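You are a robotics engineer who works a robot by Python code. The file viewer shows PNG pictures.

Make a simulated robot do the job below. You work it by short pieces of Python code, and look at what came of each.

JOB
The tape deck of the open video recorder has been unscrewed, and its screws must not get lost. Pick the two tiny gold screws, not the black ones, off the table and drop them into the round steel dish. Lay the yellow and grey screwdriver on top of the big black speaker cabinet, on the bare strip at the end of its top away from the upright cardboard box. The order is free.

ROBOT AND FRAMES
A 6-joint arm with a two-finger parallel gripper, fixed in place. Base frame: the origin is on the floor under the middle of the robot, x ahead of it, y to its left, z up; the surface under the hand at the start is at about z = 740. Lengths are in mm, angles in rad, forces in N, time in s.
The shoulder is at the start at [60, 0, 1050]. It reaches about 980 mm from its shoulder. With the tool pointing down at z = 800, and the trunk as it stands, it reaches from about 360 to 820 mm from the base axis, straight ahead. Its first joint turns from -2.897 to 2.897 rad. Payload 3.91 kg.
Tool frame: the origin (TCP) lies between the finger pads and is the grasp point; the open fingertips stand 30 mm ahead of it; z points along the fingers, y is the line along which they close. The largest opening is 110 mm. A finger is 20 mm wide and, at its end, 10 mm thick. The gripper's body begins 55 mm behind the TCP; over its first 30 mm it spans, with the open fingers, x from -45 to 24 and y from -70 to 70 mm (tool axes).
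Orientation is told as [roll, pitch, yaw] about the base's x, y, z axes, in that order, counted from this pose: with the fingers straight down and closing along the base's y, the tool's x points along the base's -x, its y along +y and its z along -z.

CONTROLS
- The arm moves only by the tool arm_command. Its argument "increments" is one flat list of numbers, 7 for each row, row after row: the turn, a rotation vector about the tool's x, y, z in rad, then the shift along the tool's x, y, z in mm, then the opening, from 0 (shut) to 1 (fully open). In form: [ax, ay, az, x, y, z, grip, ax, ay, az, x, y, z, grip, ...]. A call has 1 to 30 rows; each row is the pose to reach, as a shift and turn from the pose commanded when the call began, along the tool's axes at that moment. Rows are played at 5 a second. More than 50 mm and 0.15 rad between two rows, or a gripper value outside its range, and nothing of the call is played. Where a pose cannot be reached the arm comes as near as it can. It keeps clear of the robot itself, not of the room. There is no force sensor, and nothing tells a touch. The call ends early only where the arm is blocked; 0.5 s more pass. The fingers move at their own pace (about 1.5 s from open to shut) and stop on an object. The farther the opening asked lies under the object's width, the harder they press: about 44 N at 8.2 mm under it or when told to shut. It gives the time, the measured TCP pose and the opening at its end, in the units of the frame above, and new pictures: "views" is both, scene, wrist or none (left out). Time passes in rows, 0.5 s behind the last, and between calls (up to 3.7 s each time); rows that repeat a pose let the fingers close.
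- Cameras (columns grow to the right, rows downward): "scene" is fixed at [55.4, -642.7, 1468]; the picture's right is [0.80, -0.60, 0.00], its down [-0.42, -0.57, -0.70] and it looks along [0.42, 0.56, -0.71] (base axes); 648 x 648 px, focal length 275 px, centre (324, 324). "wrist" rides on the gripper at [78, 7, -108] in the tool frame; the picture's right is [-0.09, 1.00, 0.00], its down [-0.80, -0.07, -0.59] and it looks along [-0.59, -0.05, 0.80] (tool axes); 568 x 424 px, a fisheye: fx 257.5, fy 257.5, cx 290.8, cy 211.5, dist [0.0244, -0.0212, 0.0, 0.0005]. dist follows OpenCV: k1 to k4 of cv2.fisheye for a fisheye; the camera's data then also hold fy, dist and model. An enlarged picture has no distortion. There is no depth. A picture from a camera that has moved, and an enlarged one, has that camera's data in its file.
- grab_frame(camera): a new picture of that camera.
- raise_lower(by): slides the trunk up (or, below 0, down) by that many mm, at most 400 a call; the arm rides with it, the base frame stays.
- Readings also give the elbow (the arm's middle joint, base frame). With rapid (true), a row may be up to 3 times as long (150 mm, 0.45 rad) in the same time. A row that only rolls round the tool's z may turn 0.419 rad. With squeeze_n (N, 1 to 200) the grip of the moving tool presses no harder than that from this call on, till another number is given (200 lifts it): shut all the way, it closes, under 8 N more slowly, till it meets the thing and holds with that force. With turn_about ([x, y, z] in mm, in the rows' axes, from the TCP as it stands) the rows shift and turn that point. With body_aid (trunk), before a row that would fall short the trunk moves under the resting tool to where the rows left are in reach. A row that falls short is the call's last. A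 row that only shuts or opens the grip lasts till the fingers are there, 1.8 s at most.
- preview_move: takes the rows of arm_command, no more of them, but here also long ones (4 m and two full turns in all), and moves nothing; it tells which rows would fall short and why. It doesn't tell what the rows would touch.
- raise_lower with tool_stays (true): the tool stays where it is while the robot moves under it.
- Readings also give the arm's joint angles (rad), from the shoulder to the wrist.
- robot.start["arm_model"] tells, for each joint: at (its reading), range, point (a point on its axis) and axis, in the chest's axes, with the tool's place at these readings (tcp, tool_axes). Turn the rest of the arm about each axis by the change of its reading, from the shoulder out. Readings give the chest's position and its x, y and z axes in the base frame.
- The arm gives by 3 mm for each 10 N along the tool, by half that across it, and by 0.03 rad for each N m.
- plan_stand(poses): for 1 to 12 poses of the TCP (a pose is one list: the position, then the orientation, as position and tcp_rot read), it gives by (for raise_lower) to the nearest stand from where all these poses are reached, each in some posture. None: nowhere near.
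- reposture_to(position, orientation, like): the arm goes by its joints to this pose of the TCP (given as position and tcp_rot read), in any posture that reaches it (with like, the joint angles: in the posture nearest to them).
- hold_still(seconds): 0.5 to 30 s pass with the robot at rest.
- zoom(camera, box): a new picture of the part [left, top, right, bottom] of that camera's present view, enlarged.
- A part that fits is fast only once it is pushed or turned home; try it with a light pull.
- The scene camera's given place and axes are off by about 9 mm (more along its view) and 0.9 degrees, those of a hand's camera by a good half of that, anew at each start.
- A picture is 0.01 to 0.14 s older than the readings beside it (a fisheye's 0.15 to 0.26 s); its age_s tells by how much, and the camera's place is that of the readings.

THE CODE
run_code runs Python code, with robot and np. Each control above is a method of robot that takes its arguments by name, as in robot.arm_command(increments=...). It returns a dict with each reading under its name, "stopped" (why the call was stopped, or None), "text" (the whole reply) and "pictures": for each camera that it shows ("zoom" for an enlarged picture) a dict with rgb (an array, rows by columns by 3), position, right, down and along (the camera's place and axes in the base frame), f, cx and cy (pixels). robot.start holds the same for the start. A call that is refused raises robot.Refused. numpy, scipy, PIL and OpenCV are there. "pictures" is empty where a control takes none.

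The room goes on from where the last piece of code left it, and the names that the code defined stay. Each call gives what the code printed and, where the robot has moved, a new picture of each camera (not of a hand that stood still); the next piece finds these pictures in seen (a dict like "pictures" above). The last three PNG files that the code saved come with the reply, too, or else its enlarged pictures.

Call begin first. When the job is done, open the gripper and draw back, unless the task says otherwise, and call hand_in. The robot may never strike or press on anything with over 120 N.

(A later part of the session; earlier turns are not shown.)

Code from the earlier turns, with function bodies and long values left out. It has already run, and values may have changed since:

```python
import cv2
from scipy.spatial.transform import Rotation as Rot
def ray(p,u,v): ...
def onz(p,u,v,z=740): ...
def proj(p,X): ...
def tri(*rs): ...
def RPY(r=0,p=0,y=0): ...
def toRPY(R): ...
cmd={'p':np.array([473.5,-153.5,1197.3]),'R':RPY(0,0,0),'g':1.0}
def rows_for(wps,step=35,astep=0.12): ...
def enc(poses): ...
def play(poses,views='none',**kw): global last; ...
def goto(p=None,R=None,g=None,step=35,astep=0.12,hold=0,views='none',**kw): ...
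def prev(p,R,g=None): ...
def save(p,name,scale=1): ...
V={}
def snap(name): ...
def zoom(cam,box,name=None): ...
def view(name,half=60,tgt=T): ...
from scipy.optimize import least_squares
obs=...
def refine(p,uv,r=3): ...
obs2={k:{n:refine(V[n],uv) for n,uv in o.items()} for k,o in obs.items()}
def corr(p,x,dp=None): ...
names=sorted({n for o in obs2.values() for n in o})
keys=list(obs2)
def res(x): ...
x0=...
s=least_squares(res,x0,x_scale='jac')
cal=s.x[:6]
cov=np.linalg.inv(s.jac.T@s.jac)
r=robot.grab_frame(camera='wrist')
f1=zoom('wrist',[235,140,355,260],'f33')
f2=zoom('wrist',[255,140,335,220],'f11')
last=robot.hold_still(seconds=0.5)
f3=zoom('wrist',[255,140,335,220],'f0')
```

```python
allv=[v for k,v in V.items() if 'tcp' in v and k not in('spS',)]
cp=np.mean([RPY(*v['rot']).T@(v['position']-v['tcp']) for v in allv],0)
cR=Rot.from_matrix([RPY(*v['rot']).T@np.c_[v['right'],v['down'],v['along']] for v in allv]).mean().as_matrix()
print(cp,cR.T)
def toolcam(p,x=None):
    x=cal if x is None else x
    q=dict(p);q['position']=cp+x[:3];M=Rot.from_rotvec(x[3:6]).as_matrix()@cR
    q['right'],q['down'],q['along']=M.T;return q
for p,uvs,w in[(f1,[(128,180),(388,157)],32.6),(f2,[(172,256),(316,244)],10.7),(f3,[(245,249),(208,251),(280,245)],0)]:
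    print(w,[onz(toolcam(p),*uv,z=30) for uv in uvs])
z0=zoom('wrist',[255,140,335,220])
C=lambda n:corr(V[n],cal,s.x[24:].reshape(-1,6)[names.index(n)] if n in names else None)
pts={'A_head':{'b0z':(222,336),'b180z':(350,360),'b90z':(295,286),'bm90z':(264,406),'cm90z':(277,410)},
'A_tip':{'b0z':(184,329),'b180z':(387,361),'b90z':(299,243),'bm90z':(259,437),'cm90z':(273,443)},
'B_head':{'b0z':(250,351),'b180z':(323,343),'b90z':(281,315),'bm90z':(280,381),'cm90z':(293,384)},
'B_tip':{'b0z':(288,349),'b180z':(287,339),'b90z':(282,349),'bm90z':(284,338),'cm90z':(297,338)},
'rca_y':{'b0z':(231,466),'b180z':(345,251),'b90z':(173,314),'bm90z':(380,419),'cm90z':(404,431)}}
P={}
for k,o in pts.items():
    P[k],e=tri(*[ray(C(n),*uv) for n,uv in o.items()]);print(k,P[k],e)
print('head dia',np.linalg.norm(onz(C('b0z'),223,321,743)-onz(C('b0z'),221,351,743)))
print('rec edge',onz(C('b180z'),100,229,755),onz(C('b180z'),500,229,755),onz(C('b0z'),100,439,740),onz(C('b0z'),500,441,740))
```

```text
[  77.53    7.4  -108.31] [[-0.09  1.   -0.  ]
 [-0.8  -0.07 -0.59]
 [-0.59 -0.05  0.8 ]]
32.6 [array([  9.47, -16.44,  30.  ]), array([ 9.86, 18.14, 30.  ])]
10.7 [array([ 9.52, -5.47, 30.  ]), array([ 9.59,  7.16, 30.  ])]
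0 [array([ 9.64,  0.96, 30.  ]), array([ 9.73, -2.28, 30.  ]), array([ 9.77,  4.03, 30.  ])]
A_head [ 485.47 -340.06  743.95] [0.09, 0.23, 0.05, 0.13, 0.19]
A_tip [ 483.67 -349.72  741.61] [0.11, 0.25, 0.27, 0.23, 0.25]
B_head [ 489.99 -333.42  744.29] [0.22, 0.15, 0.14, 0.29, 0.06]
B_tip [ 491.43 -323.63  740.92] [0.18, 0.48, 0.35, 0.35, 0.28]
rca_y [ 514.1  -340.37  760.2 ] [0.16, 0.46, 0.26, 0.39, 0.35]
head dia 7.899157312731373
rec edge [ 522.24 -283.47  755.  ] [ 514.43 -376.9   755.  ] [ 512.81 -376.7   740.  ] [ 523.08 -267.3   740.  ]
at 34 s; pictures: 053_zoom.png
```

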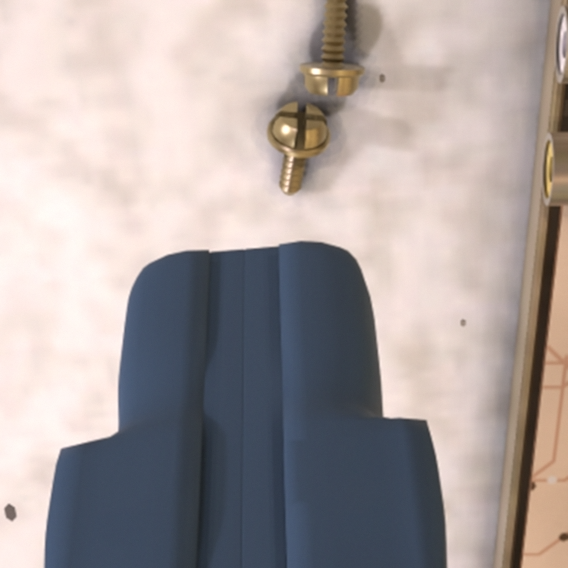

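```python
def res2(x):
    out=list(res(x))
    g=[]
    for p,uvs,w in[(f1,[(128,180),(388,157)],32.6),(f2,[(172,256),(316,244)],10.7)]:
        a,b=[onz(toolcam(p,x[:6]),*uv,z=30) for uv in uvs]
        out+=[(a[1]+b[1])/2/0.2];g.append(b[1]-a[1]-w)
    out+=[(g[0]-g[1])/0.2]
    return np.array(out)
s=least_squares(res2,s.x,x_scale='jac');cal=s.x[:6];print(np.round(cal*1000)/1000,cal[3:]*1000,s.cost);print(s.x[6:24].reshape(-1,3))
for k,o in pts.items():
    P[k],e=tri(*[ray(C(n),*uv) for n,uv in o.items()]);print(k,P[k],e)
def onx(p,u,v,x):
    o,d=ray(p,u,v);return o+d*(x-o[0])/d[0]
for uv in [(245,249),(61,449),(119,432),(427,420),(383,417),(445,560),(128,300),(365,280)]: print(uv,onx(toolcam(f3),*uv,9.7))
ax=np.array([0.17,0.985,0]);ax/=np.linalg.norm(ax)
yawS=-np.pi/2-np.arctan2(ax[0],ax[1]);RS=RPY(0,0,yawS);print(RS[:,0],yawS)
gA=P['A_head']-ax*(9.7-1.8)
goto([gA[0],gA[1],830],RS,g=16/110,hold=3)
goto([gA[0],gA[1],795],RS,hold=3,step=15);last=robot.hold_still(seconds=0.5)
d1=zoom('wrist',[250,125,340,215],'d1')
```

```text
[ 4.38 -0.48 -0.07 -0.    0.01 -0.  ] [-1.98  7.24 -1.14] 7.000125945674254
[[ 496.04 -335.94  739.95]
 [ 505.44 -371.83  739.95]
 [ 431.5  -328.77  739.95]
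 [ 424.97 -341.04  739.93]
 [ 534.69 -294.82  757.99]
 [ 536.19 -287.61  757.84]]
A_head [ 485.35 -340.05  744.28] [0.1, 0.22, 0.05, 0.12, 0.17]
A_tip [ 483.57 -349.69  741.94] [0.13, 0.25, 0.24, 0.23, 0.25]
B_head [ 489.86 -333.41  744.61] [0.23, 0.16, 0.11, 0.29, 0.08]
B_tip [ 491.29 -323.64  741.24] [0.18, 0.47, 0.34, 0.35, 0.26]
rca_y [ 513.93 -340.34  760.56] [0.18, 0.44, 0.22, 0.36, 0.31]
(245, 249) [ 9.7   0.19 29.73]
(61, 449) [  9.7  -13.46   0.45]
(119, 432) [ 9.7  -9.23  2.16]
(427, 420) [ 9.7  13.67  0.73]
(383, 417) [ 9.7  10.49  1.56]
(445, 560) [  9.7   13.5  -16.08]
(128, 300) [ 9.7  -9.67 22.26]
(365, 280) [ 9.7  10.27 22.54]
[0.17 0.99 0.  ] -1.741701519570599
t 35.1 pos [483.5, -347.9, 830.6] rot [0.001, -0.005, -1.744] w 16.3 err [-0.51 -0.07  0.6 ] j [0.686, 0.757, 0.0, 1.765, -0.005, 0.62, 1.061] chest 1049.2
t 36.4 pos [483.8, -347.7, 796.2] rot [-0.001, -0.004, -1.743] w 16.3 err [-0.21  0.13  1.2 ] j [0.686, 0.824, 0.0, 1.756, -0.005, 0.56, 1.061] chest 1049.2
at 37 s; pictures: scene, wrist, 057_zoom.png
```

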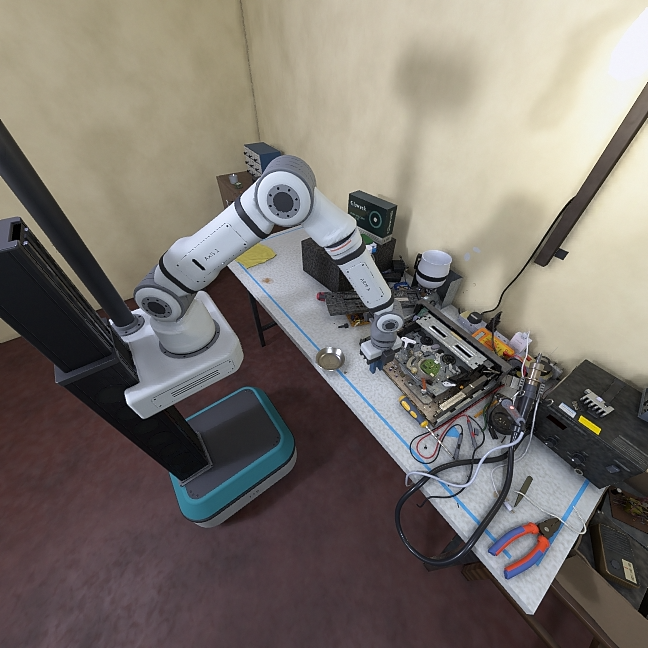

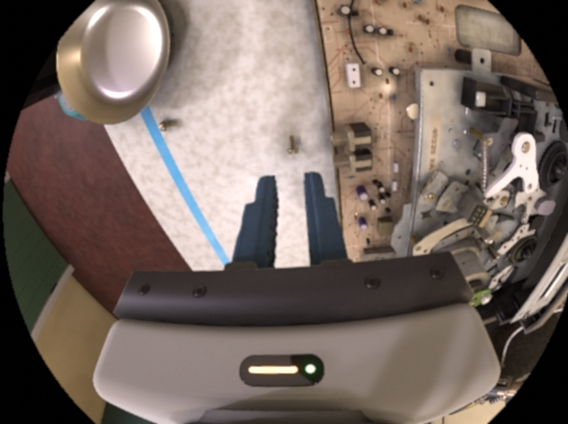

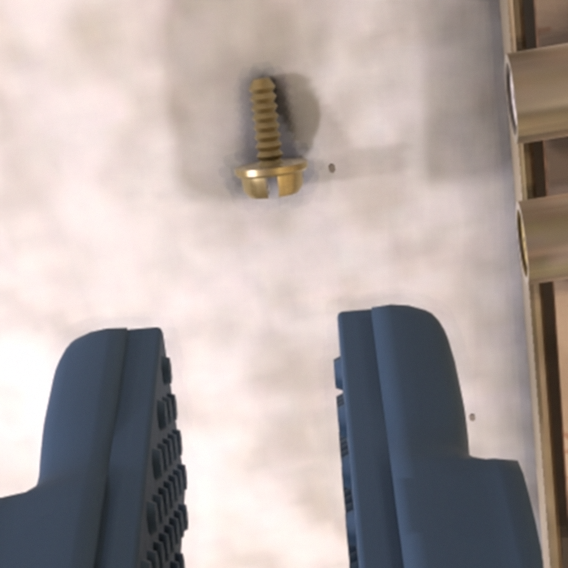

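```python
e1=zoom('wrist',[122,80,212,170],'e1')
e2=zoom('scene',[315,335,395,415],'e2')
print(onz(corr(seen['wrist']|{'rot':np.array(last['tcp_rot'])},cal),167,125,743))
```

```text
[ 411.9  -288.63  743.  ]
at 37 s; pictures: 059_zoom.png, 060_zoom.png
```

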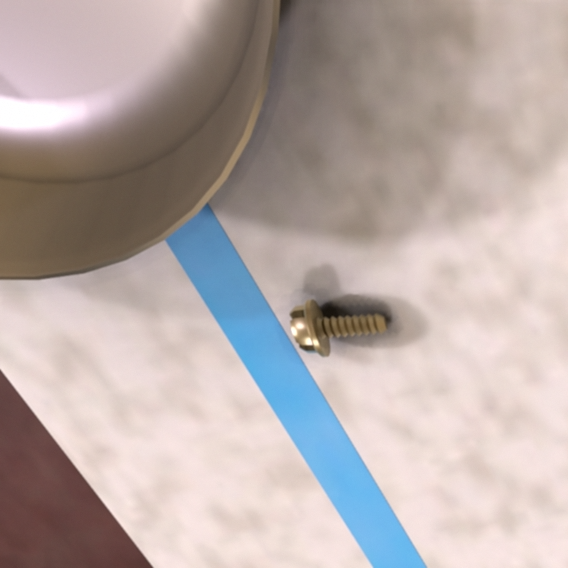

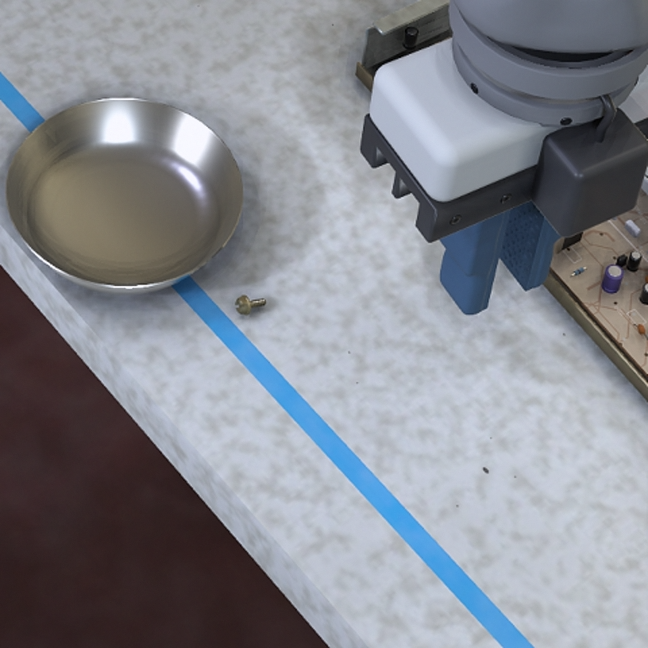

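```python
def cw(p): return corr(p,cal)
a,b=onz(cw(d1),235,172,743.8),onz(cw(d1),307,163,743.8);tip=onz(cw(d1),262,77,741.5)
print(a,b,np.linalg.norm(a-b),(a+b)/2,tip,'speck',onz(cw(d1),331,168,740))
hB=(a+b)/2;axB=tip-hB;axB[2]=0;axB/=np.linalg.norm(axB);print(axB)
yawS=-np.pi/2-np.arctan2(axB[0],axB[1]);RS=RPY(0,0,yawS)
gB=hB+axB*0.0
goto([gB[0],gB[1],795],RS,hold=1)
goto([gB[0],gB[1],782],RS,hold=3,step=10);last=robot.hold_still(seconds=0.5)
d2=zoom('wrist',[250,125,340,215],'d2')
e3=zoom('scene',[335,335,395,395],'e3')
```

```text
[ 485.68 -331.07  743.8 ] [ 493.5  -332.08  743.8 ] 7.890911927665255 [ 489.59 -331.58  743.8 ] [ 490.99 -322.45  741.5 ] speck [ 495.68 -334.89  740.  ]
[0.15 0.99 0.  ]
t 37.6 pos [489.2, -330.7, 794.2] rot [-0.003, -0.002, -1.724] w 16.3 err [-0.39  0.88 -0.8 ] j [0.656, 0.817, 0.0, 1.777, -0.007, 0.548, 1.075] chest 1049.2
t 38.7 pos [489.8, -331.6, 782.1] rot [-0.003, -0.002, -1.724] w 16.3 err [ 0.21 -0.02  0.1 ] j [0.656, 0.841, 0.0, 1.772, -0.005, 0.527, 1.075] chest 1049.2
at 39 s; pictures: scene, wrist, 064_zoom.png, 065_zoom.png
```

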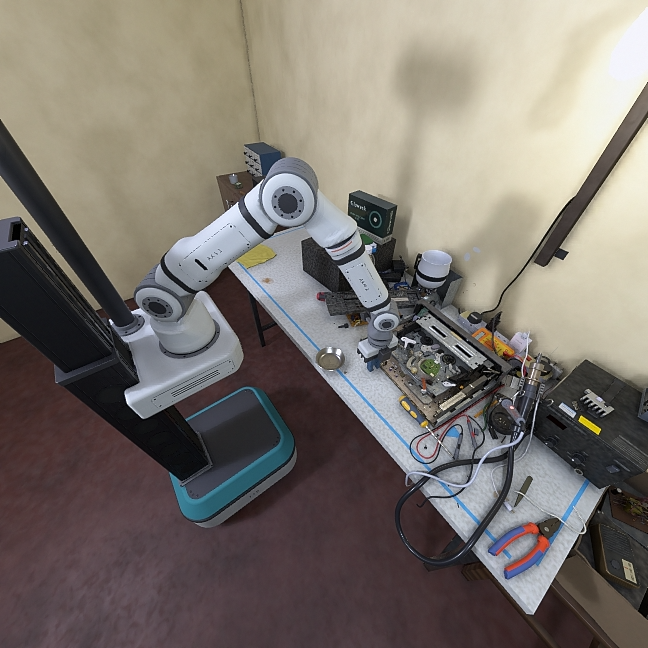

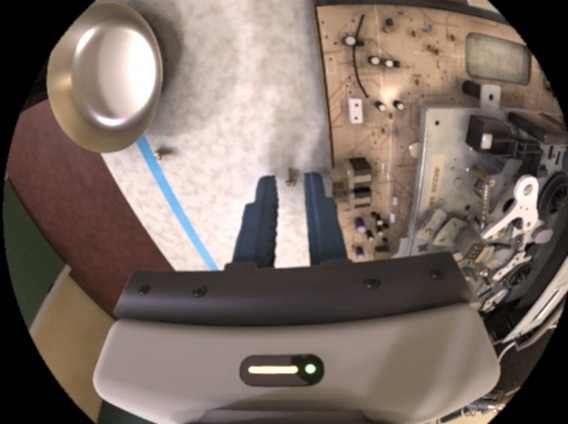

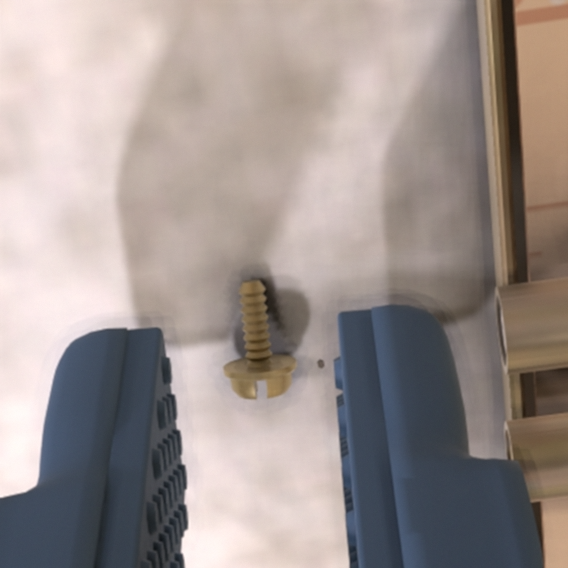

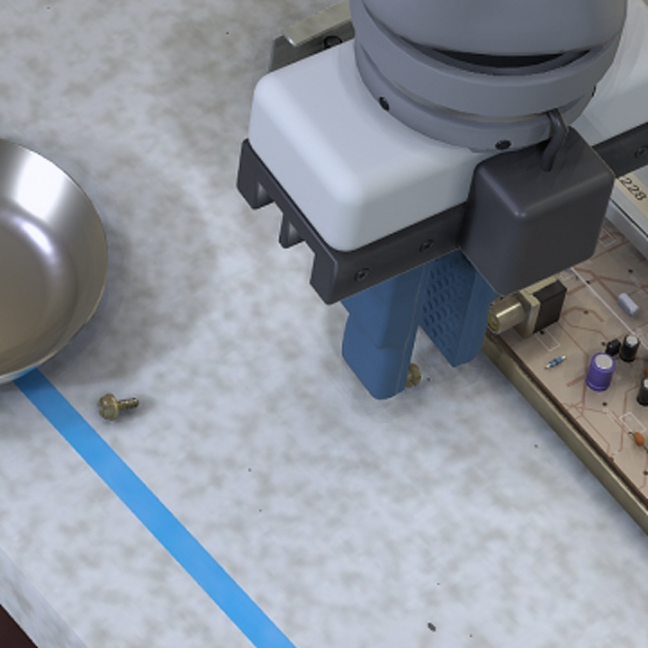

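```python
def intool(p,uv,zw):
    # point on world height zw, told in tool frame (uses the mean mount)
    Rt=RPY(*p['rot']);o,d=ray(toolcam(p),*uv);o=p['tcp']+Rt@o;d=Rt@d
    X=o+d*(zw-o[2])/d[2];return X,Rt.T@(X-p['tcp'])
for uv in [(223,370),(297,363)]: print(intool(d2,uv,743.8))
print(intool(d2,(320,363),740),intool(d1,(331,168),740))
goto([gB[0],gB[1],771.0],RS,hold=3,step=4);last=robot.hold_still(seconds=0.5);print(last['position'])
d3=zoom('wrist',[250,135,340,225],'d3')
e3=zoom('scene',[355,350,395,390],'e3')
```

```text
(array([ 485.88, -331.79,  743.8 ]), array([-0.69, -3.63, 38.41]))
(array([ 493.84, -332.84,  743.8 ]), array([-0.52,  4.4 , 38.39]))
(array([ 495.91, -335.55,  740.  ]), array([-2.87,  6.86, 42.19])) (array([ 495.46, -335.99,  740.  ]), array([13.77,  9.63, 56.34]))
t 40.5 pos [486.6, -333.6, 771.2] rot [-0.003, -0.004, -1.727] w 16.3 err [-2.99 -2.02  0.2 ] j [0.658, 0.862, 0.0, 1.77, -0.005, 0.508, 1.073] chest 1049.2
[486.6, -333.6, 771.2]
at 41 s; pictures: scene, wrist, 069_zoom.png, 070_zoom.png
```

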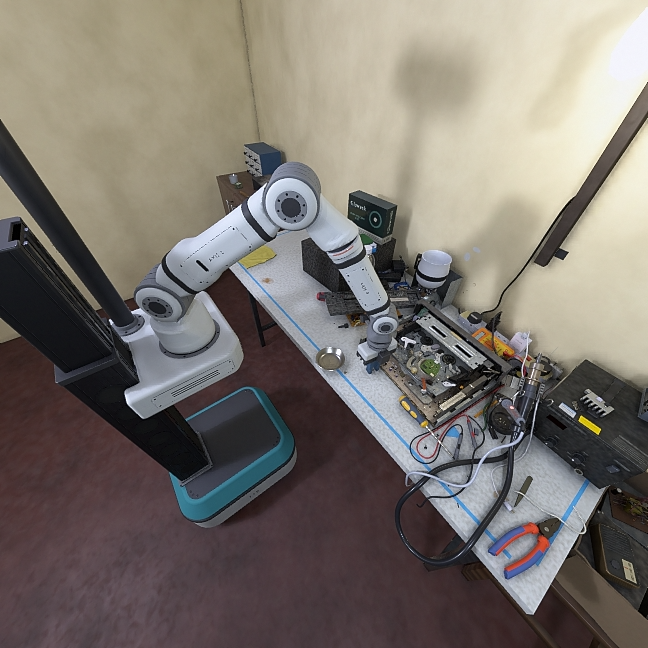

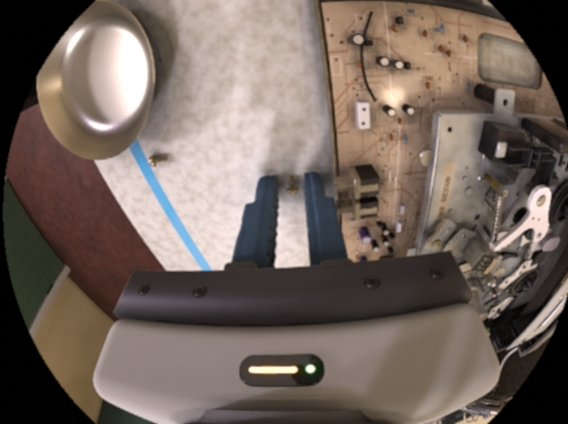

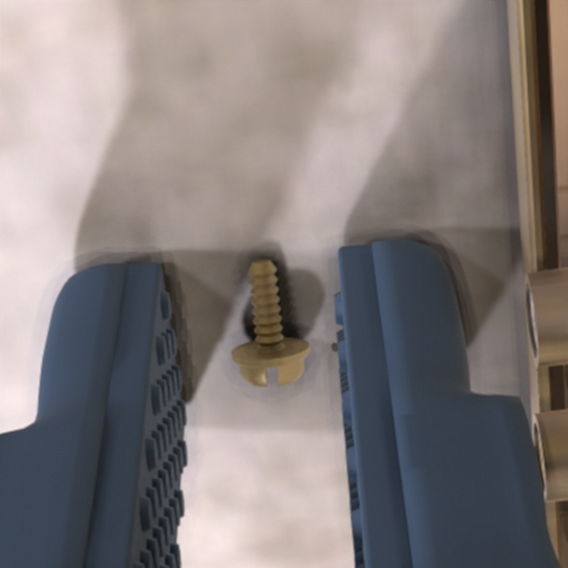

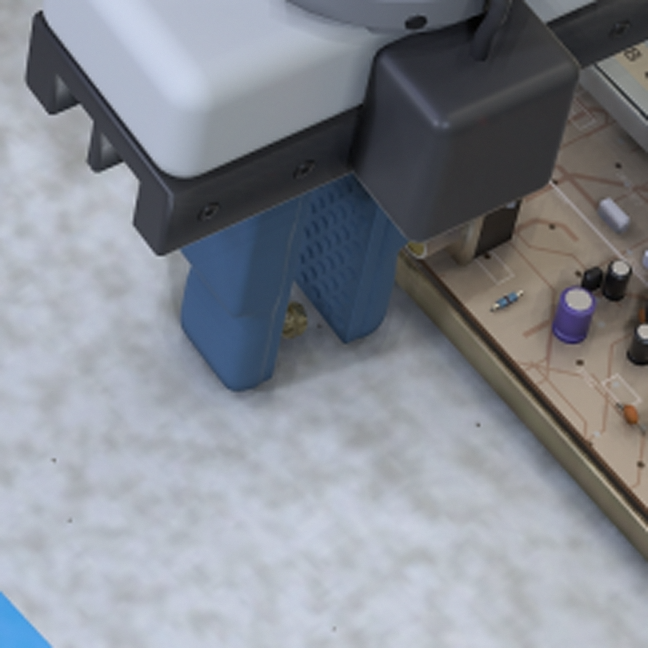

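```python
for uv in [(232,355),(310,348)]: print(intool(d3,uv,743.8))
print(intool(d3,(334,347),740))
print(d3['position'],RPY(*d3['rot']).T@(d3['position']-d3['tcp']))
tc=toolcam(d3);o,da=ray(tc,232,355);_,db=ray(tc,310,348)
L=7.9/np.linalg.norm(da-db);print('flange centre by size',o+(da+db)/2*L)
```

```text
(array([ 484.01, -333.55,  743.8 ]), array([-0.24, -2.48, 27.41]))
(array([ 491.87, -334.64,  743.8 ]), array([-0.1 ,  5.45, 27.38]))
(array([ 493.9, -337.4,  740. ]), array([-2.49,  7.89, 31.19]))
[ 507.9 -255.1  879.7] [  80.42    8.5  -108.85]
flange centre by size [ 0.03  1.5  27.07]
at 41 s; pictures: none, as the robot has not moved
```

```python
goto(cmd['p']+RS[:,1]*1.2+np.array([0,0,-0.3]),hold=2)
goto(g=0.0,hold=6,squeeze_n=12)
d4=zoom('wrist',[250,135,340,225],'d4')
goto(cmd['p']+[0,0,20],step=5,hold=2)
d5=zoom('wrist',[250,135,340,225],'d5')
```

```text
t 41.7 pos [489.5, -332.0, 770.3] rot [-0.003, -0.004, -1.724] w 16.3 err [-1.27 -0.24 -0.4 ] j [0.656, 0.866, 0.0, 1.765, -0.005, 0.511, 1.075] chest 1049.2
t 43.9 pos [489.4, -332.3, 770.9] rot [-0.003, -0.004, -1.724] w 6.6 err [-1.37 -0.54  0.2 ] j [0.656, 0.866, 0.0, 1.763, -0.007, 0.513, 1.073] chest 1049.2
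t 45.2 pos [489.7, -332.4, 792.3] rot [-0.003, -0.002, -1.724] w 6.6 err [-1.07 -0.64  1.6 ] j [0.654, 0.824, 0.0, 1.773, -0.005, 0.545, 1.075] chest 1049.2
at 45 s; pictures: scene, wrist, 074_zoom.png, 076_zoom.png
```

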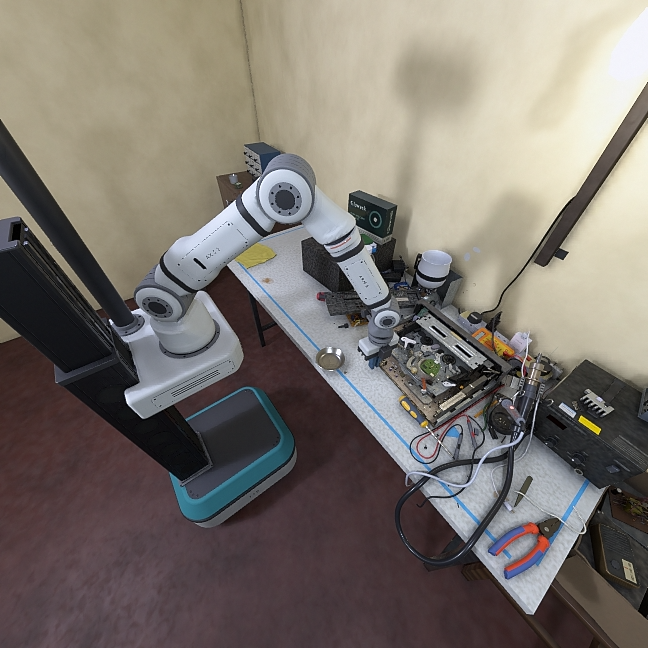

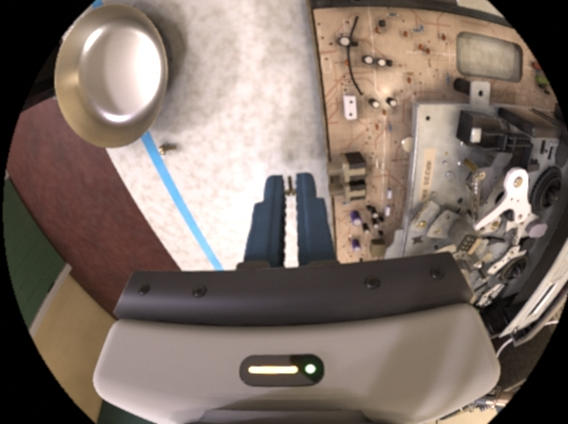

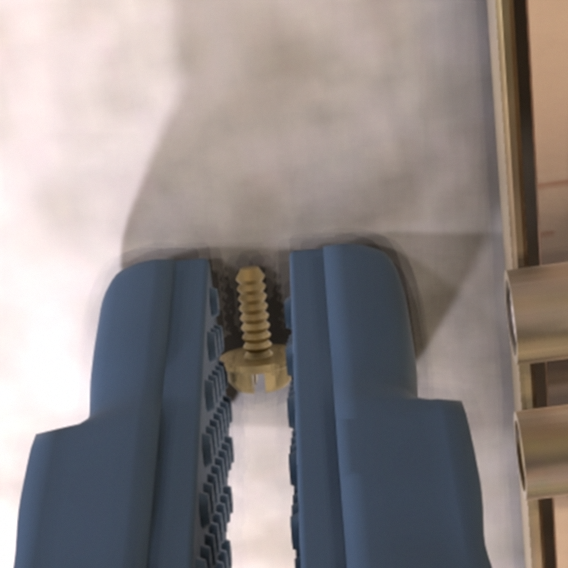

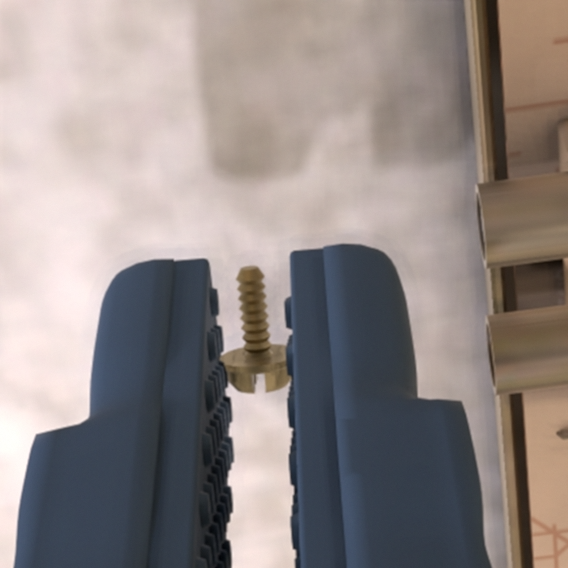

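```python
pc=snap('e0')
rim=[('a0',[(331,47),(402,47),(366,11),(368,82)]),('bm90',[(159,38),(256,33),(205,85)]),('cm90',[(114,45),(229,30),(165,101)]),('e0',[(55,75),(168,70),(105,5),(112,148)])]
def rr(x): return [np.linalg.norm(onz(cw(V[n]),*uv,x[2])[:2]-x[:2])-x[3] for n,l in rim for uv in l]
sd=least_squares(rr,[400,-225,760,45]);print(sd.x,np.round(sd.fun,1));dish=sd.x
goto(cmd['p']+[0,0,35],step=15)
goto([dish[0],dish[1],825],step=20,hold=2)
zoom('wrist',[210,80,370,240],'dish1')
zoom('scene',[300,325,360,385])
```

```text
[ 399.55 -225.45  761.74   47.68] [-0.3  1.1  0.9  1.3  0.7 -0.6 -0.4 -1.4  0.7 -0.3 -0.1 -0.5 -1.6  0.6]
t 46.2 pos [489.9, -331.5, 827.3] rot [-0.003, -0.002, -1.724] w 6.6 err [-0.87  0.26  1.6 ] j [0.654, 0.756, 0.0, 1.782, -0.005, 0.604, 1.075] chest 1049.2
t 48.2 pos [398.8, -225.9, 823.7] rot [-0.003, -0.004, -1.724] w 6.6 err [-0.75 -0.45 -1.3 ] j [0.586, 0.571, 0.0, 2.229, -0.01, 0.342, 1.148] chest 1049.2
at 48 s; pictures: scene, wrist, 081_zoom.png, 082_zoom.png
```

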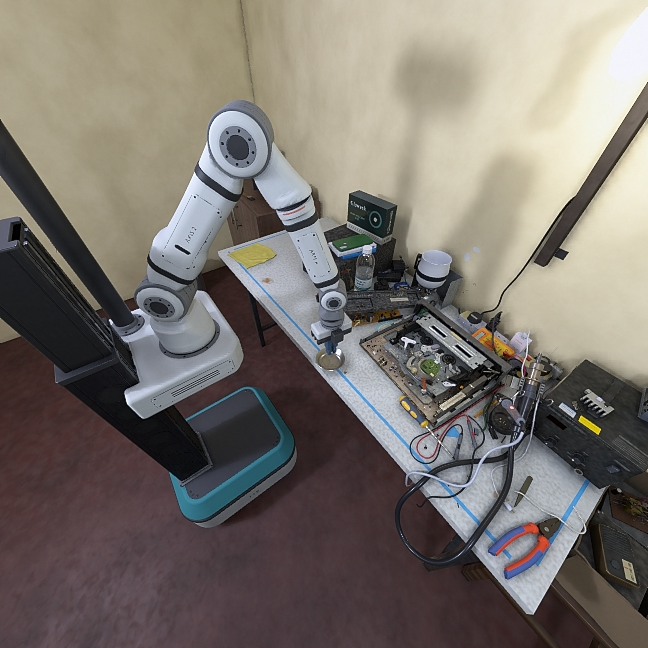

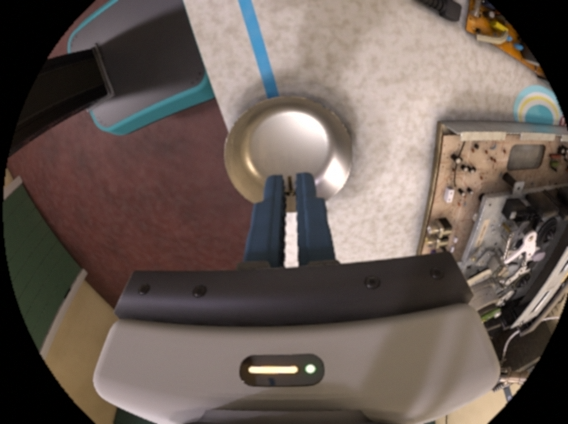

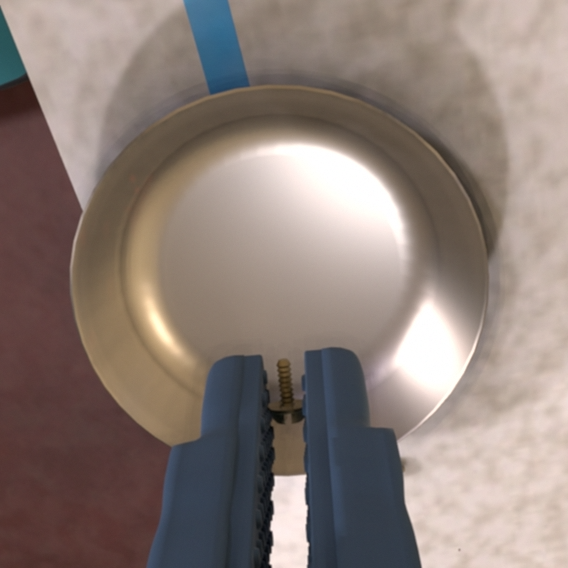

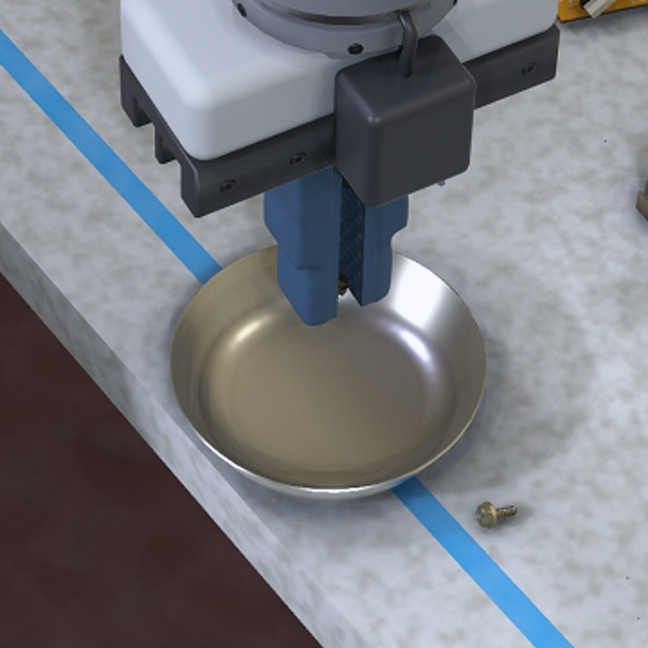

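```python
goto([dish[0]+1,dish[1]+6,778],step=10,hold=2)
goto(g=16/110,hold=5)
goto(cmd['p']+[0,0,50],step=15,hold=2)
zoom('wrist',[210,80,370,240],'dish2')
zoom('scene',[305,335,365,395])
```

```text
t 49.7 pos [400.0, -219.6, 778.0] rot [0.0, -0.001, -1.727] w 6.6 err [-0.55 -0.15  0.  ] j [0.572, 0.689, 0.0, 2.222, -0.014, 0.232, 1.166] chest 1049.3
t 51.3 pos [400.2, -219.7, 778.1] rot [0.0, -0.001, -1.727] w 15.7 err [-0.35 -0.25  0.1 ] j [0.572, 0.689, 0.0, 2.222, -0.014, 0.232, 1.166] chest 1049.2
t 53.0 pos [400.0, -219.8, 828.8] rot [0.0, -0.001, -1.727] w 15.7 err [-0.55 -0.35  0.8 ] j [0.569, 0.559, 0.0, 2.238, -0.009, 0.346, 1.164] chest 1049.3
at 53 s; pictures: scene, wrist, 087_zoom.png, 088_zoom.png
```

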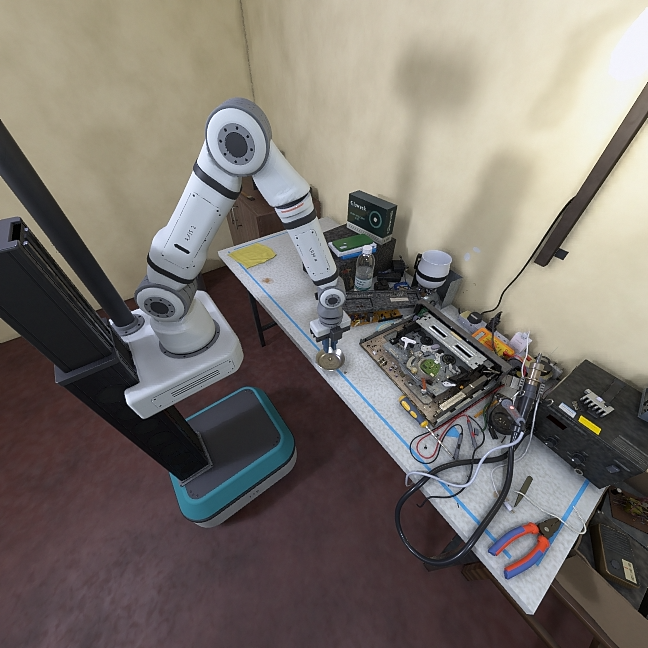

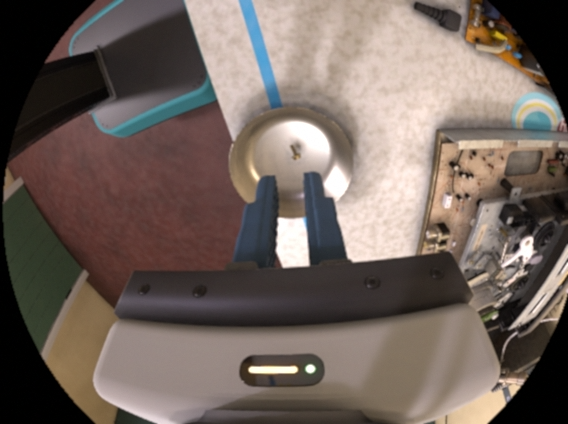

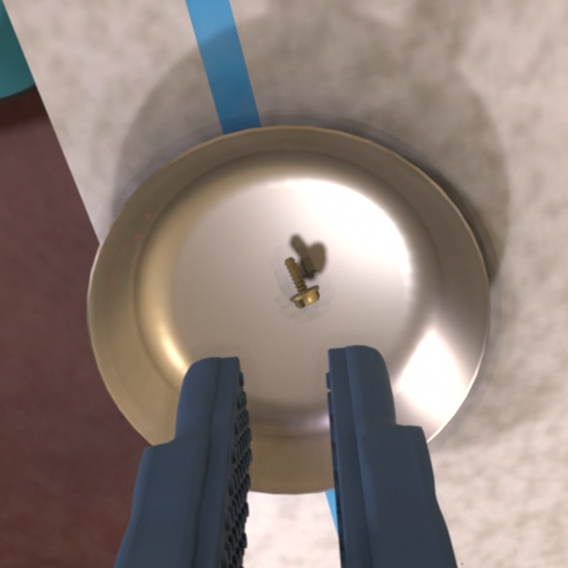

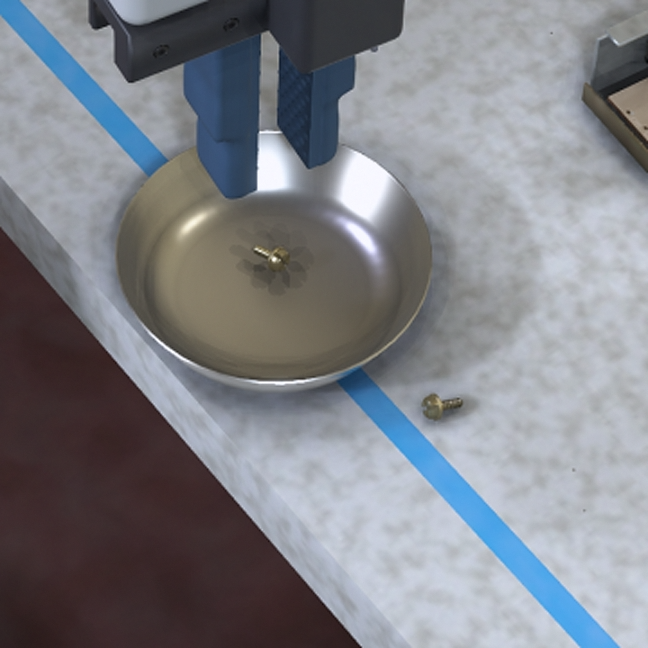

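```python
goto([415,-300,830],hold=3);last=robot.hold_still(seconds=0.5)
p=snap('g1');u,v=proj(cw(p),[410,-288,743]);print(u,v)
g1=zoom('wrist',[u-45,v-55,u+45,v+35],'g1z')
a,b,t=onz(cw(e1),312,300,743.8),onz(cw(e1),326,356,743.8),onz(cw(e1),387,323,741.5);print(a,b,(a+b)/2,t)
goto([410,-300,830],RPY(0,0,-0.45),hold=3);last=robot.hold_still(seconds=0.5)
p=snap('g2');u,v=proj(cw(p),[410,-288,743]);print(u,v)
g2=zoom('wrist',[u-45,v-45,u+45,v+45],'g2z')
```

```text
t 54.3 pos [416.7, -300.1, 830.3] rot [0.0, -0.001, -1.727] w 15.7 err [ 1.7 -0.1  0.3] j [0.7, 0.635, 0.0, 2.046, -0.007, 0.463, 1.031] chest 1049.2
279.0436104040739 139.54792588262552
[ 411.52 -284.68  743.8 ] [ 408.93 -292.28  743.8 ] [ 410.22 -288.48  743.8 ] [ 419.08 -290.68  741.5 ]
t 57.7 pos [409.9, -300.2, 831.9] rot [-0.002, 0.0, -0.451] w 15.7 err [-0.1 -0.2  1.9] j [0.709, 0.625, 0.0, 2.063, -0.003, 0.452, -0.255] chest 1049.2
305.1146625928099 145.49302943623866
at 58 s; pictures: scene, wrist, 093_zoom.png, 097_zoom.png
```

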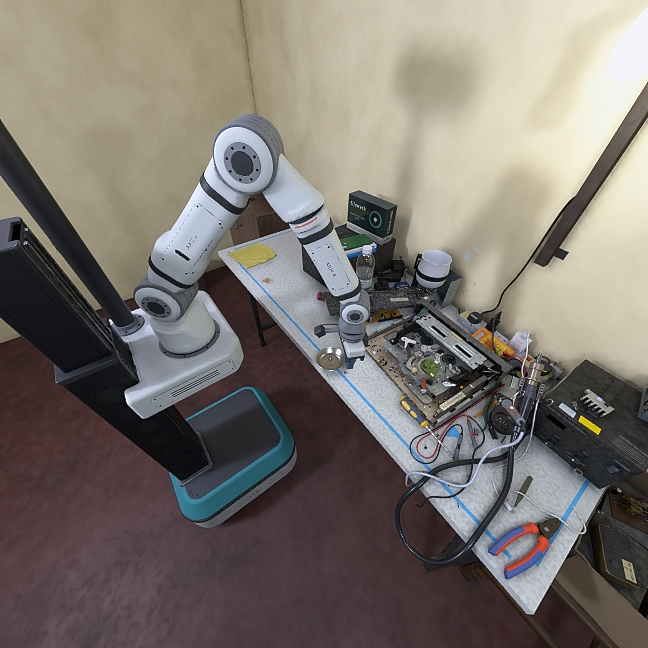

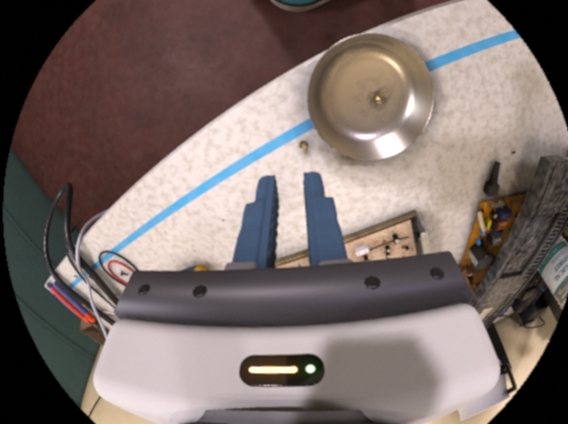

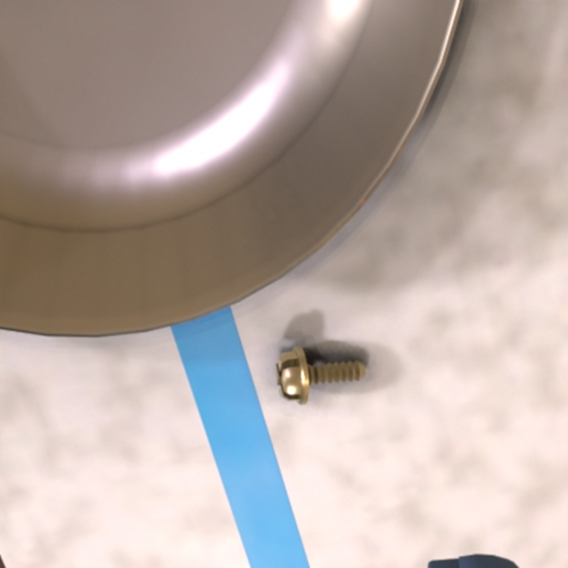

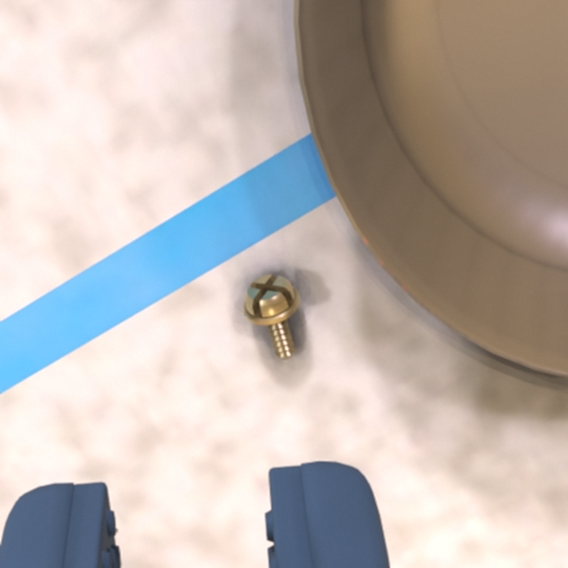

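```python
def mw(p):
    Rt=RPY(*p['rot']);q=toolcam(p);c=cw(p)
    return c
V['dish2']=V['dish2'];
rim2=[('g1z',[(0,329),(80,336),(172,325),(232,305),(300,264),(370,200),(430,100),(463,0)]),
('g2z',[(295,0),(298,70),(311,135),(334,196),(380,264),(440,322),(500,360),(560,377)]),
('dish2',[(88,305),(490,300),(283,126),(290,493)]),('dish1',[(70,272),(488,280),(280,85)]),
('e1',[(0,279),(100,267),(167,240),(209,203),(260,110),(280,0)])]
def rr2(x): return [np.linalg.norm(onz(cw(V[n]),*uv,x[2])[:2]-x[:2])-x[3] for n,l in rim2 for uv in l]
sd=least_squares(rr2,dish);print(sd.x,np.round(sd.fun,1));dish=sd.x
for p,l in[(g1,[(298,347),(305,404),(367,371)]),(g2,[(244,308),(299,301),(285,358)]),(e1,[(312,300),(326,356),(387,323)])]:
    a,b,t=onz(cw(p),*l[0],743.8),onz(cw(p),*l[1],743.8),onz(cw(p),*l[2],741.5);m=(a+b)/2
    print(m,t,np.linalg.norm(a-b),'axis ang',np.arctan2(*(t-m)[1::-1]),'gap',np.linalg.norm(m[:2]-dish[:2])-dish[3])
hA=np.array([410.3,-288.3,743.8])
th=np.linspace(0,2*np.pi,1500);rimP=np.c_[dish[0]+dish[3]*np.cos(th),dish[1]+dish[3]*np.sin(th),np.full_like(th,dish[2])]
def clear(tcp,R,w):
    q=(rimP-tcp)@R;best=1e9
    for lo,hi in[([-10,w/2,0],[10,w/2+10.3,30]),([-10,w/2,-55],[10,w/2+14,2])]:
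        d=np.maximum(np.maximum(np.array(lo)-q,q-np.array(hi)),0);best=min(best,np.linalg.norm(d,axis=1).min())
    return best
yawA=-0.25
for roll in(0,0.1,0.15,0.2,0.25):
  for off in(0,4):
    R=Rot.from_euler('z',yawA).as_matrix()@RPY(roll,0,0)
    for w in(12,14):
        tcp=hA-R@np.array([off,0,27.3])
        lowest=min((tcp+R@np.array([0,y,z]))[2] for y,z in[(-w/2,30),(-w/2-5,30),(-w/2-9,27),(w/2,30)])
        print(roll,off,w,'clear',round(clear(tcp,R,w),1),'lowest',round(lowest,1))
```

```text
[ 398.17 -224.44  759.91   48.37] [-0.1 -0.1  0.2  0.5  0.6  1.   0.8  0.7  0.4  0.4  0.4  0.3 -0.2 -0.4
 -0.3 -0.8 -0.7  0.4 -0.2 -0.5  0.4 -0.8  0.5 -0.2 -0.4 -0.1 -0.3 -0.6
 -0.7]
[ 411.4  -289.02  743.8 ] [ 420.31 -291.38  741.5 ] 8.271287454190286 axis ang -0.25861377169598554 gap 17.549742862486575
[ 409.14 -288.66  743.8 ] [ 417.88 -291.22  741.5 ] 7.609694384331179 axis ang -0.2853644436032891 gap 16.77057662816069
[ 410.22 -288.48  743.8 ] [ 419.08 -290.68  741.5 ] 8.037242913753408 axis ang -0.2440971092203931 gap 16.78972508431506
0 0 12 clear 0.0 lowest 741.1
0 0 14 clear 0.0 lowest 741.1
0 4 12 clear 0.0 lowest 741.1
0 4 14 clear 0.0 lowest 741.1
0.1 0 12 clear 0.0 lowest 740.0
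0.1 0 14 clear 0.0 lowest 739.9
0.1 4 12 clear 0.7 lowest 740.0
0.1 4 14 clear 0.0 lowest 739.9
0.15 0 12 clear 0.0 lowest 739.5
0.15 0 14 clear 0.0 lowest 739.3
0.15 4 12 clear 1.4 lowest 739.5
0.15 4 14 clear 0.5 lowest 739.3
0.2 0 12 clear 0.4 lowest 739.0
0.2 0 14 clear 0.0 lowest 738.8
0.2 4 12 clear 1.9 lowest 739.0
0.2 4 14 clear 1.0 lowest 738.8
0.25 0 12 clear 1.0 lowest 738.5
0.25 0 14 clear 0.1 lowest 738.2
0.25 4 12 clear 2.5 lowest 738.5
0.25 4 14 clear 1.6 lowest 738.2
at 58 s; pictures: none, as the robot has not moved
```

```python
RA=Rot.from_euler('z',-0.36).as_matrix()@RPY(0.08,0,0)
for off in(18,10,7,5.5,4):
    print(off,[round(clear(hA-RA@np.array([off,0,27.3]),RA,w),1) for w in(12,13,14)])
pA=lambda off,up=0:hA-RA@np.array([off,0,27.3])+[0,0,up]
goto(pA(17,40),RA,g=13/110,hold=4)
goto(pA(17,10),RA,step=8,hold=3);last=robot.hold_still(seconds=0.5)
h1=zoom('wrist',[250,115,350,215],'h1')
zoom('scene',[325,350,365,390])
```

```text
18 [np.float64(9.8), np.float64(9.5), np.float64(9.1)]
10 [np.float64(4.3), np.float64(4.0), np.float64(3.6)]
7 [np.float64(2.5), np.float64(2.1), np.float64(1.7)]
5.5 [np.float64(1.6), np.float64(1.2), np.float64(0.8)]
4 [np.float64(0.7), np.float64(0.3), np.float64(0.0)]
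t 60.0 pos [426.5, -296.0, 811.6] rot [0.079, 0.002, -0.364] w 13.9 err [1.06 0.33 0.59] j [0.712, 0.691, 0.0, 2.007, 0.159, 0.476, -0.492] chest 1049.2
t 61.5 pos [426.1, -296.3, 781.3] rot [0.079, 0.004, -0.364] w 13.9 err [0.66 0.03 0.29] j [0.712, 0.756, 0.0, 2.0, 0.178, 0.421, -0.513] chest 1049.2
at 62 s; pictures: scene, wrist, 102_zoom.png, 103_zoom.png
```

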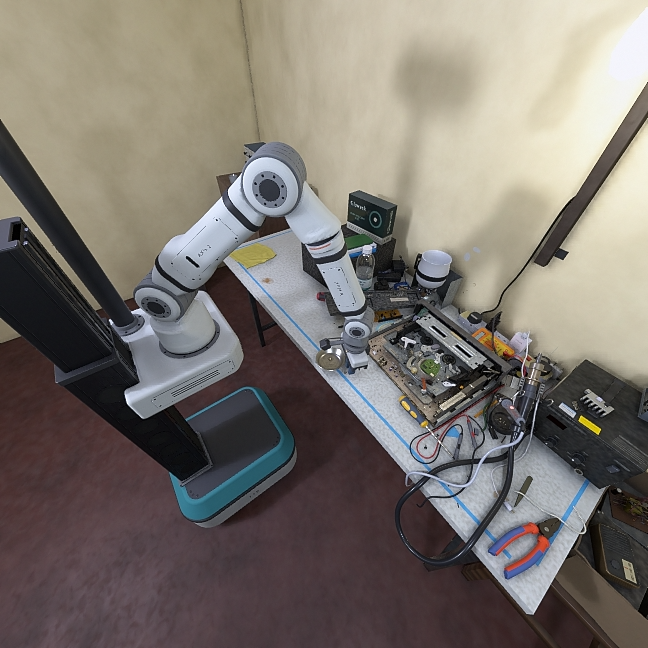

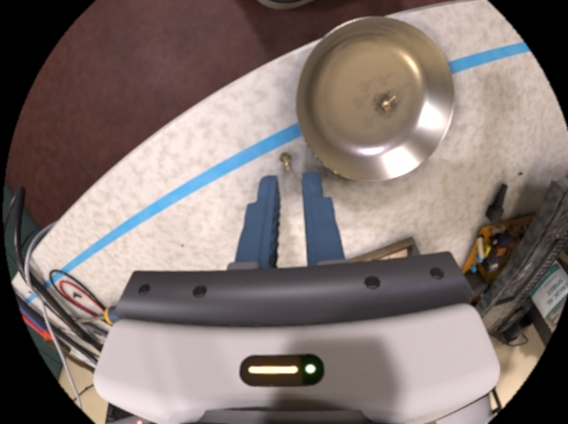

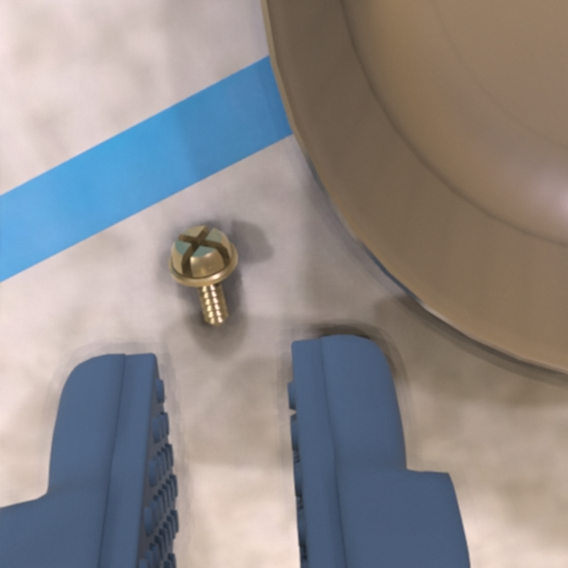

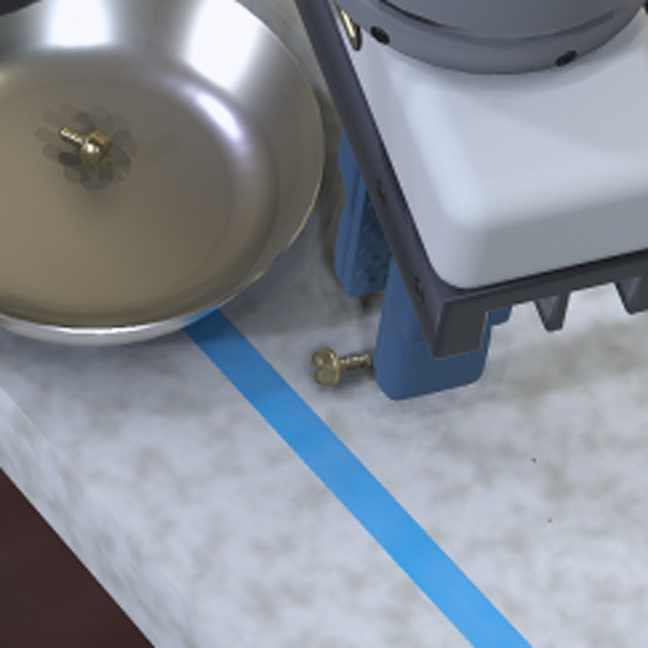

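```python
def flange(p,a,b,zw=743.8):
    A,B=intool(p,a,zw),intool(p,b,zw)
    print('world',(A[0]+B[0])/2,'tool',(A[1]+B[1])/2,'dia',np.linalg.norm(A[1]-B[1]))
    return (A[1]+B[1])/2
flange(h1,(169,265),(238,258))
goto(pA(15,0.2),RA,step=4,hold=3);last=robot.hold_still(seconds=0.5)
h2=zoom('wrist',[250,115,350,215],'h2')
```

```text
world [ 411.   -288.98  743.8 ] tool [16.64 -1.51 37.63] dia 7.901267641779737
t 63.3 pos [424.0, -296.4, 770.8] rot [0.079, 0.002, -0.364] w 13.9 err [ 0.43 -0.77 -0.41] j [0.714, 0.777, 0.0, 2.002, 0.187, 0.398, -0.525] chest 1049.2
at 64 s; pictures: scene, wrist, 107_zoom.png
```

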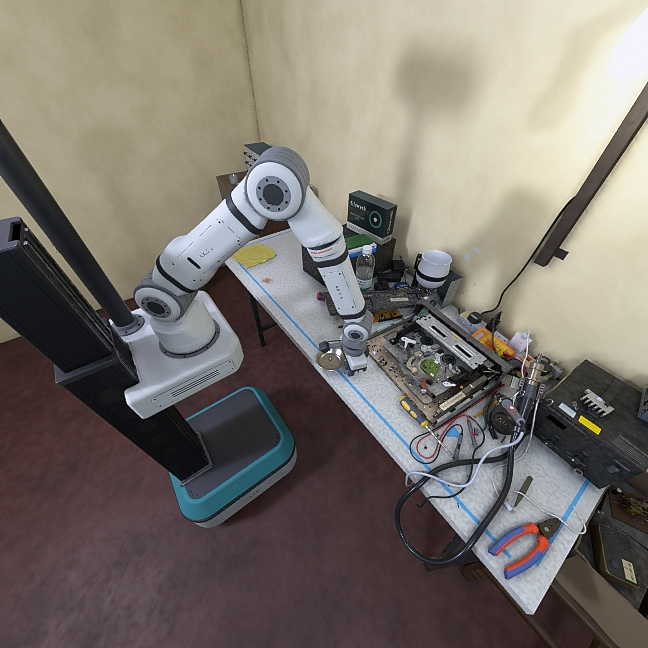

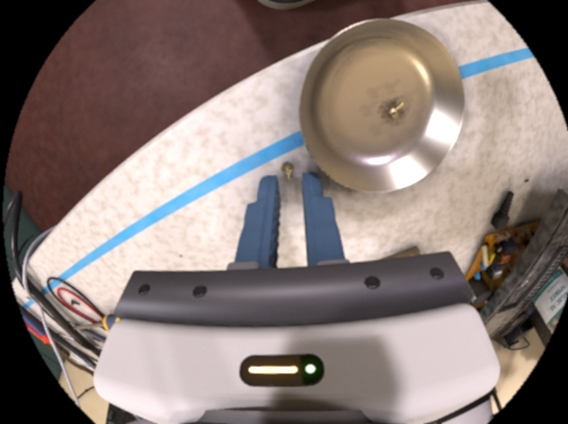

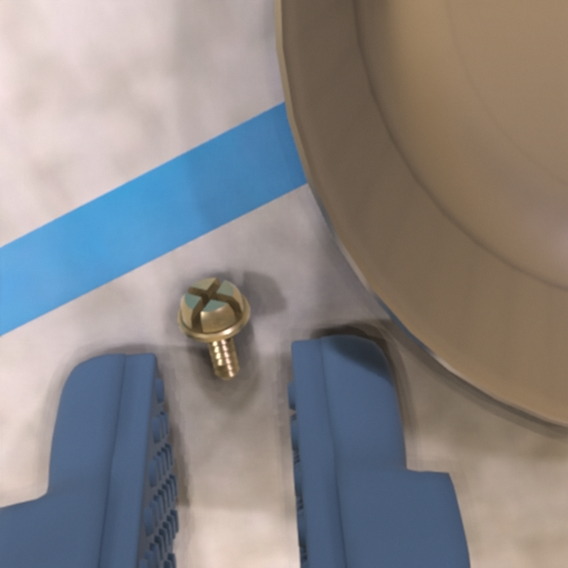

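```python
fl=flange(h2,(178,321),(250,313))
for uv in[(307,184),(345,255),(385,308),(440,362)]: print(intool(h2,uv,dish[2])[1])
d=RA@np.array([fl[0]-5.5,fl[1]-1.2,0]);d[2]=0;print(d)
side=RA[:,1]*(d@RA[:,1]);side[2]=0
goto(cmd['p']+side,hold=1)
goto(cmd['p']+d-side,step=2.5,hold=3);last=robot.hold_still(seconds=0.5)
h3=zoom('wrist',[250,115,350,215],'h3')
```

```text
world [ 410.72 -289.48  743.8 ] tool [14.82 -0.4  27.08] dia 7.856874074700978
[34.86 10.05 11.79]
[27.57 13.23 12.03]
[21.65 16.87 12.31]
[15.09 22.22 12.72]
[-9.29  1.79  0.  ]
t 64.4 pos [422.6, -297.2, 770.8] rot [0.079, 0.002, -0.364] w 13.9 err [-0.41 -0.09 -0.41] j [0.717, 0.778, 0.0, 1.997, 0.187, 0.401, -0.527] chest 1049.2
t 65.9 pos [414.3, -294.5, 772.0] rot [0.079, 0.002, -0.364] w 13.9 err [ 0.02 -0.66  0.79] j [0.726, 0.768, 0.0, 2.026, 0.194, 0.382, -0.545] chest 1049.2
at 66 s; pictures: scene, wrist, 112_zoom.png
```

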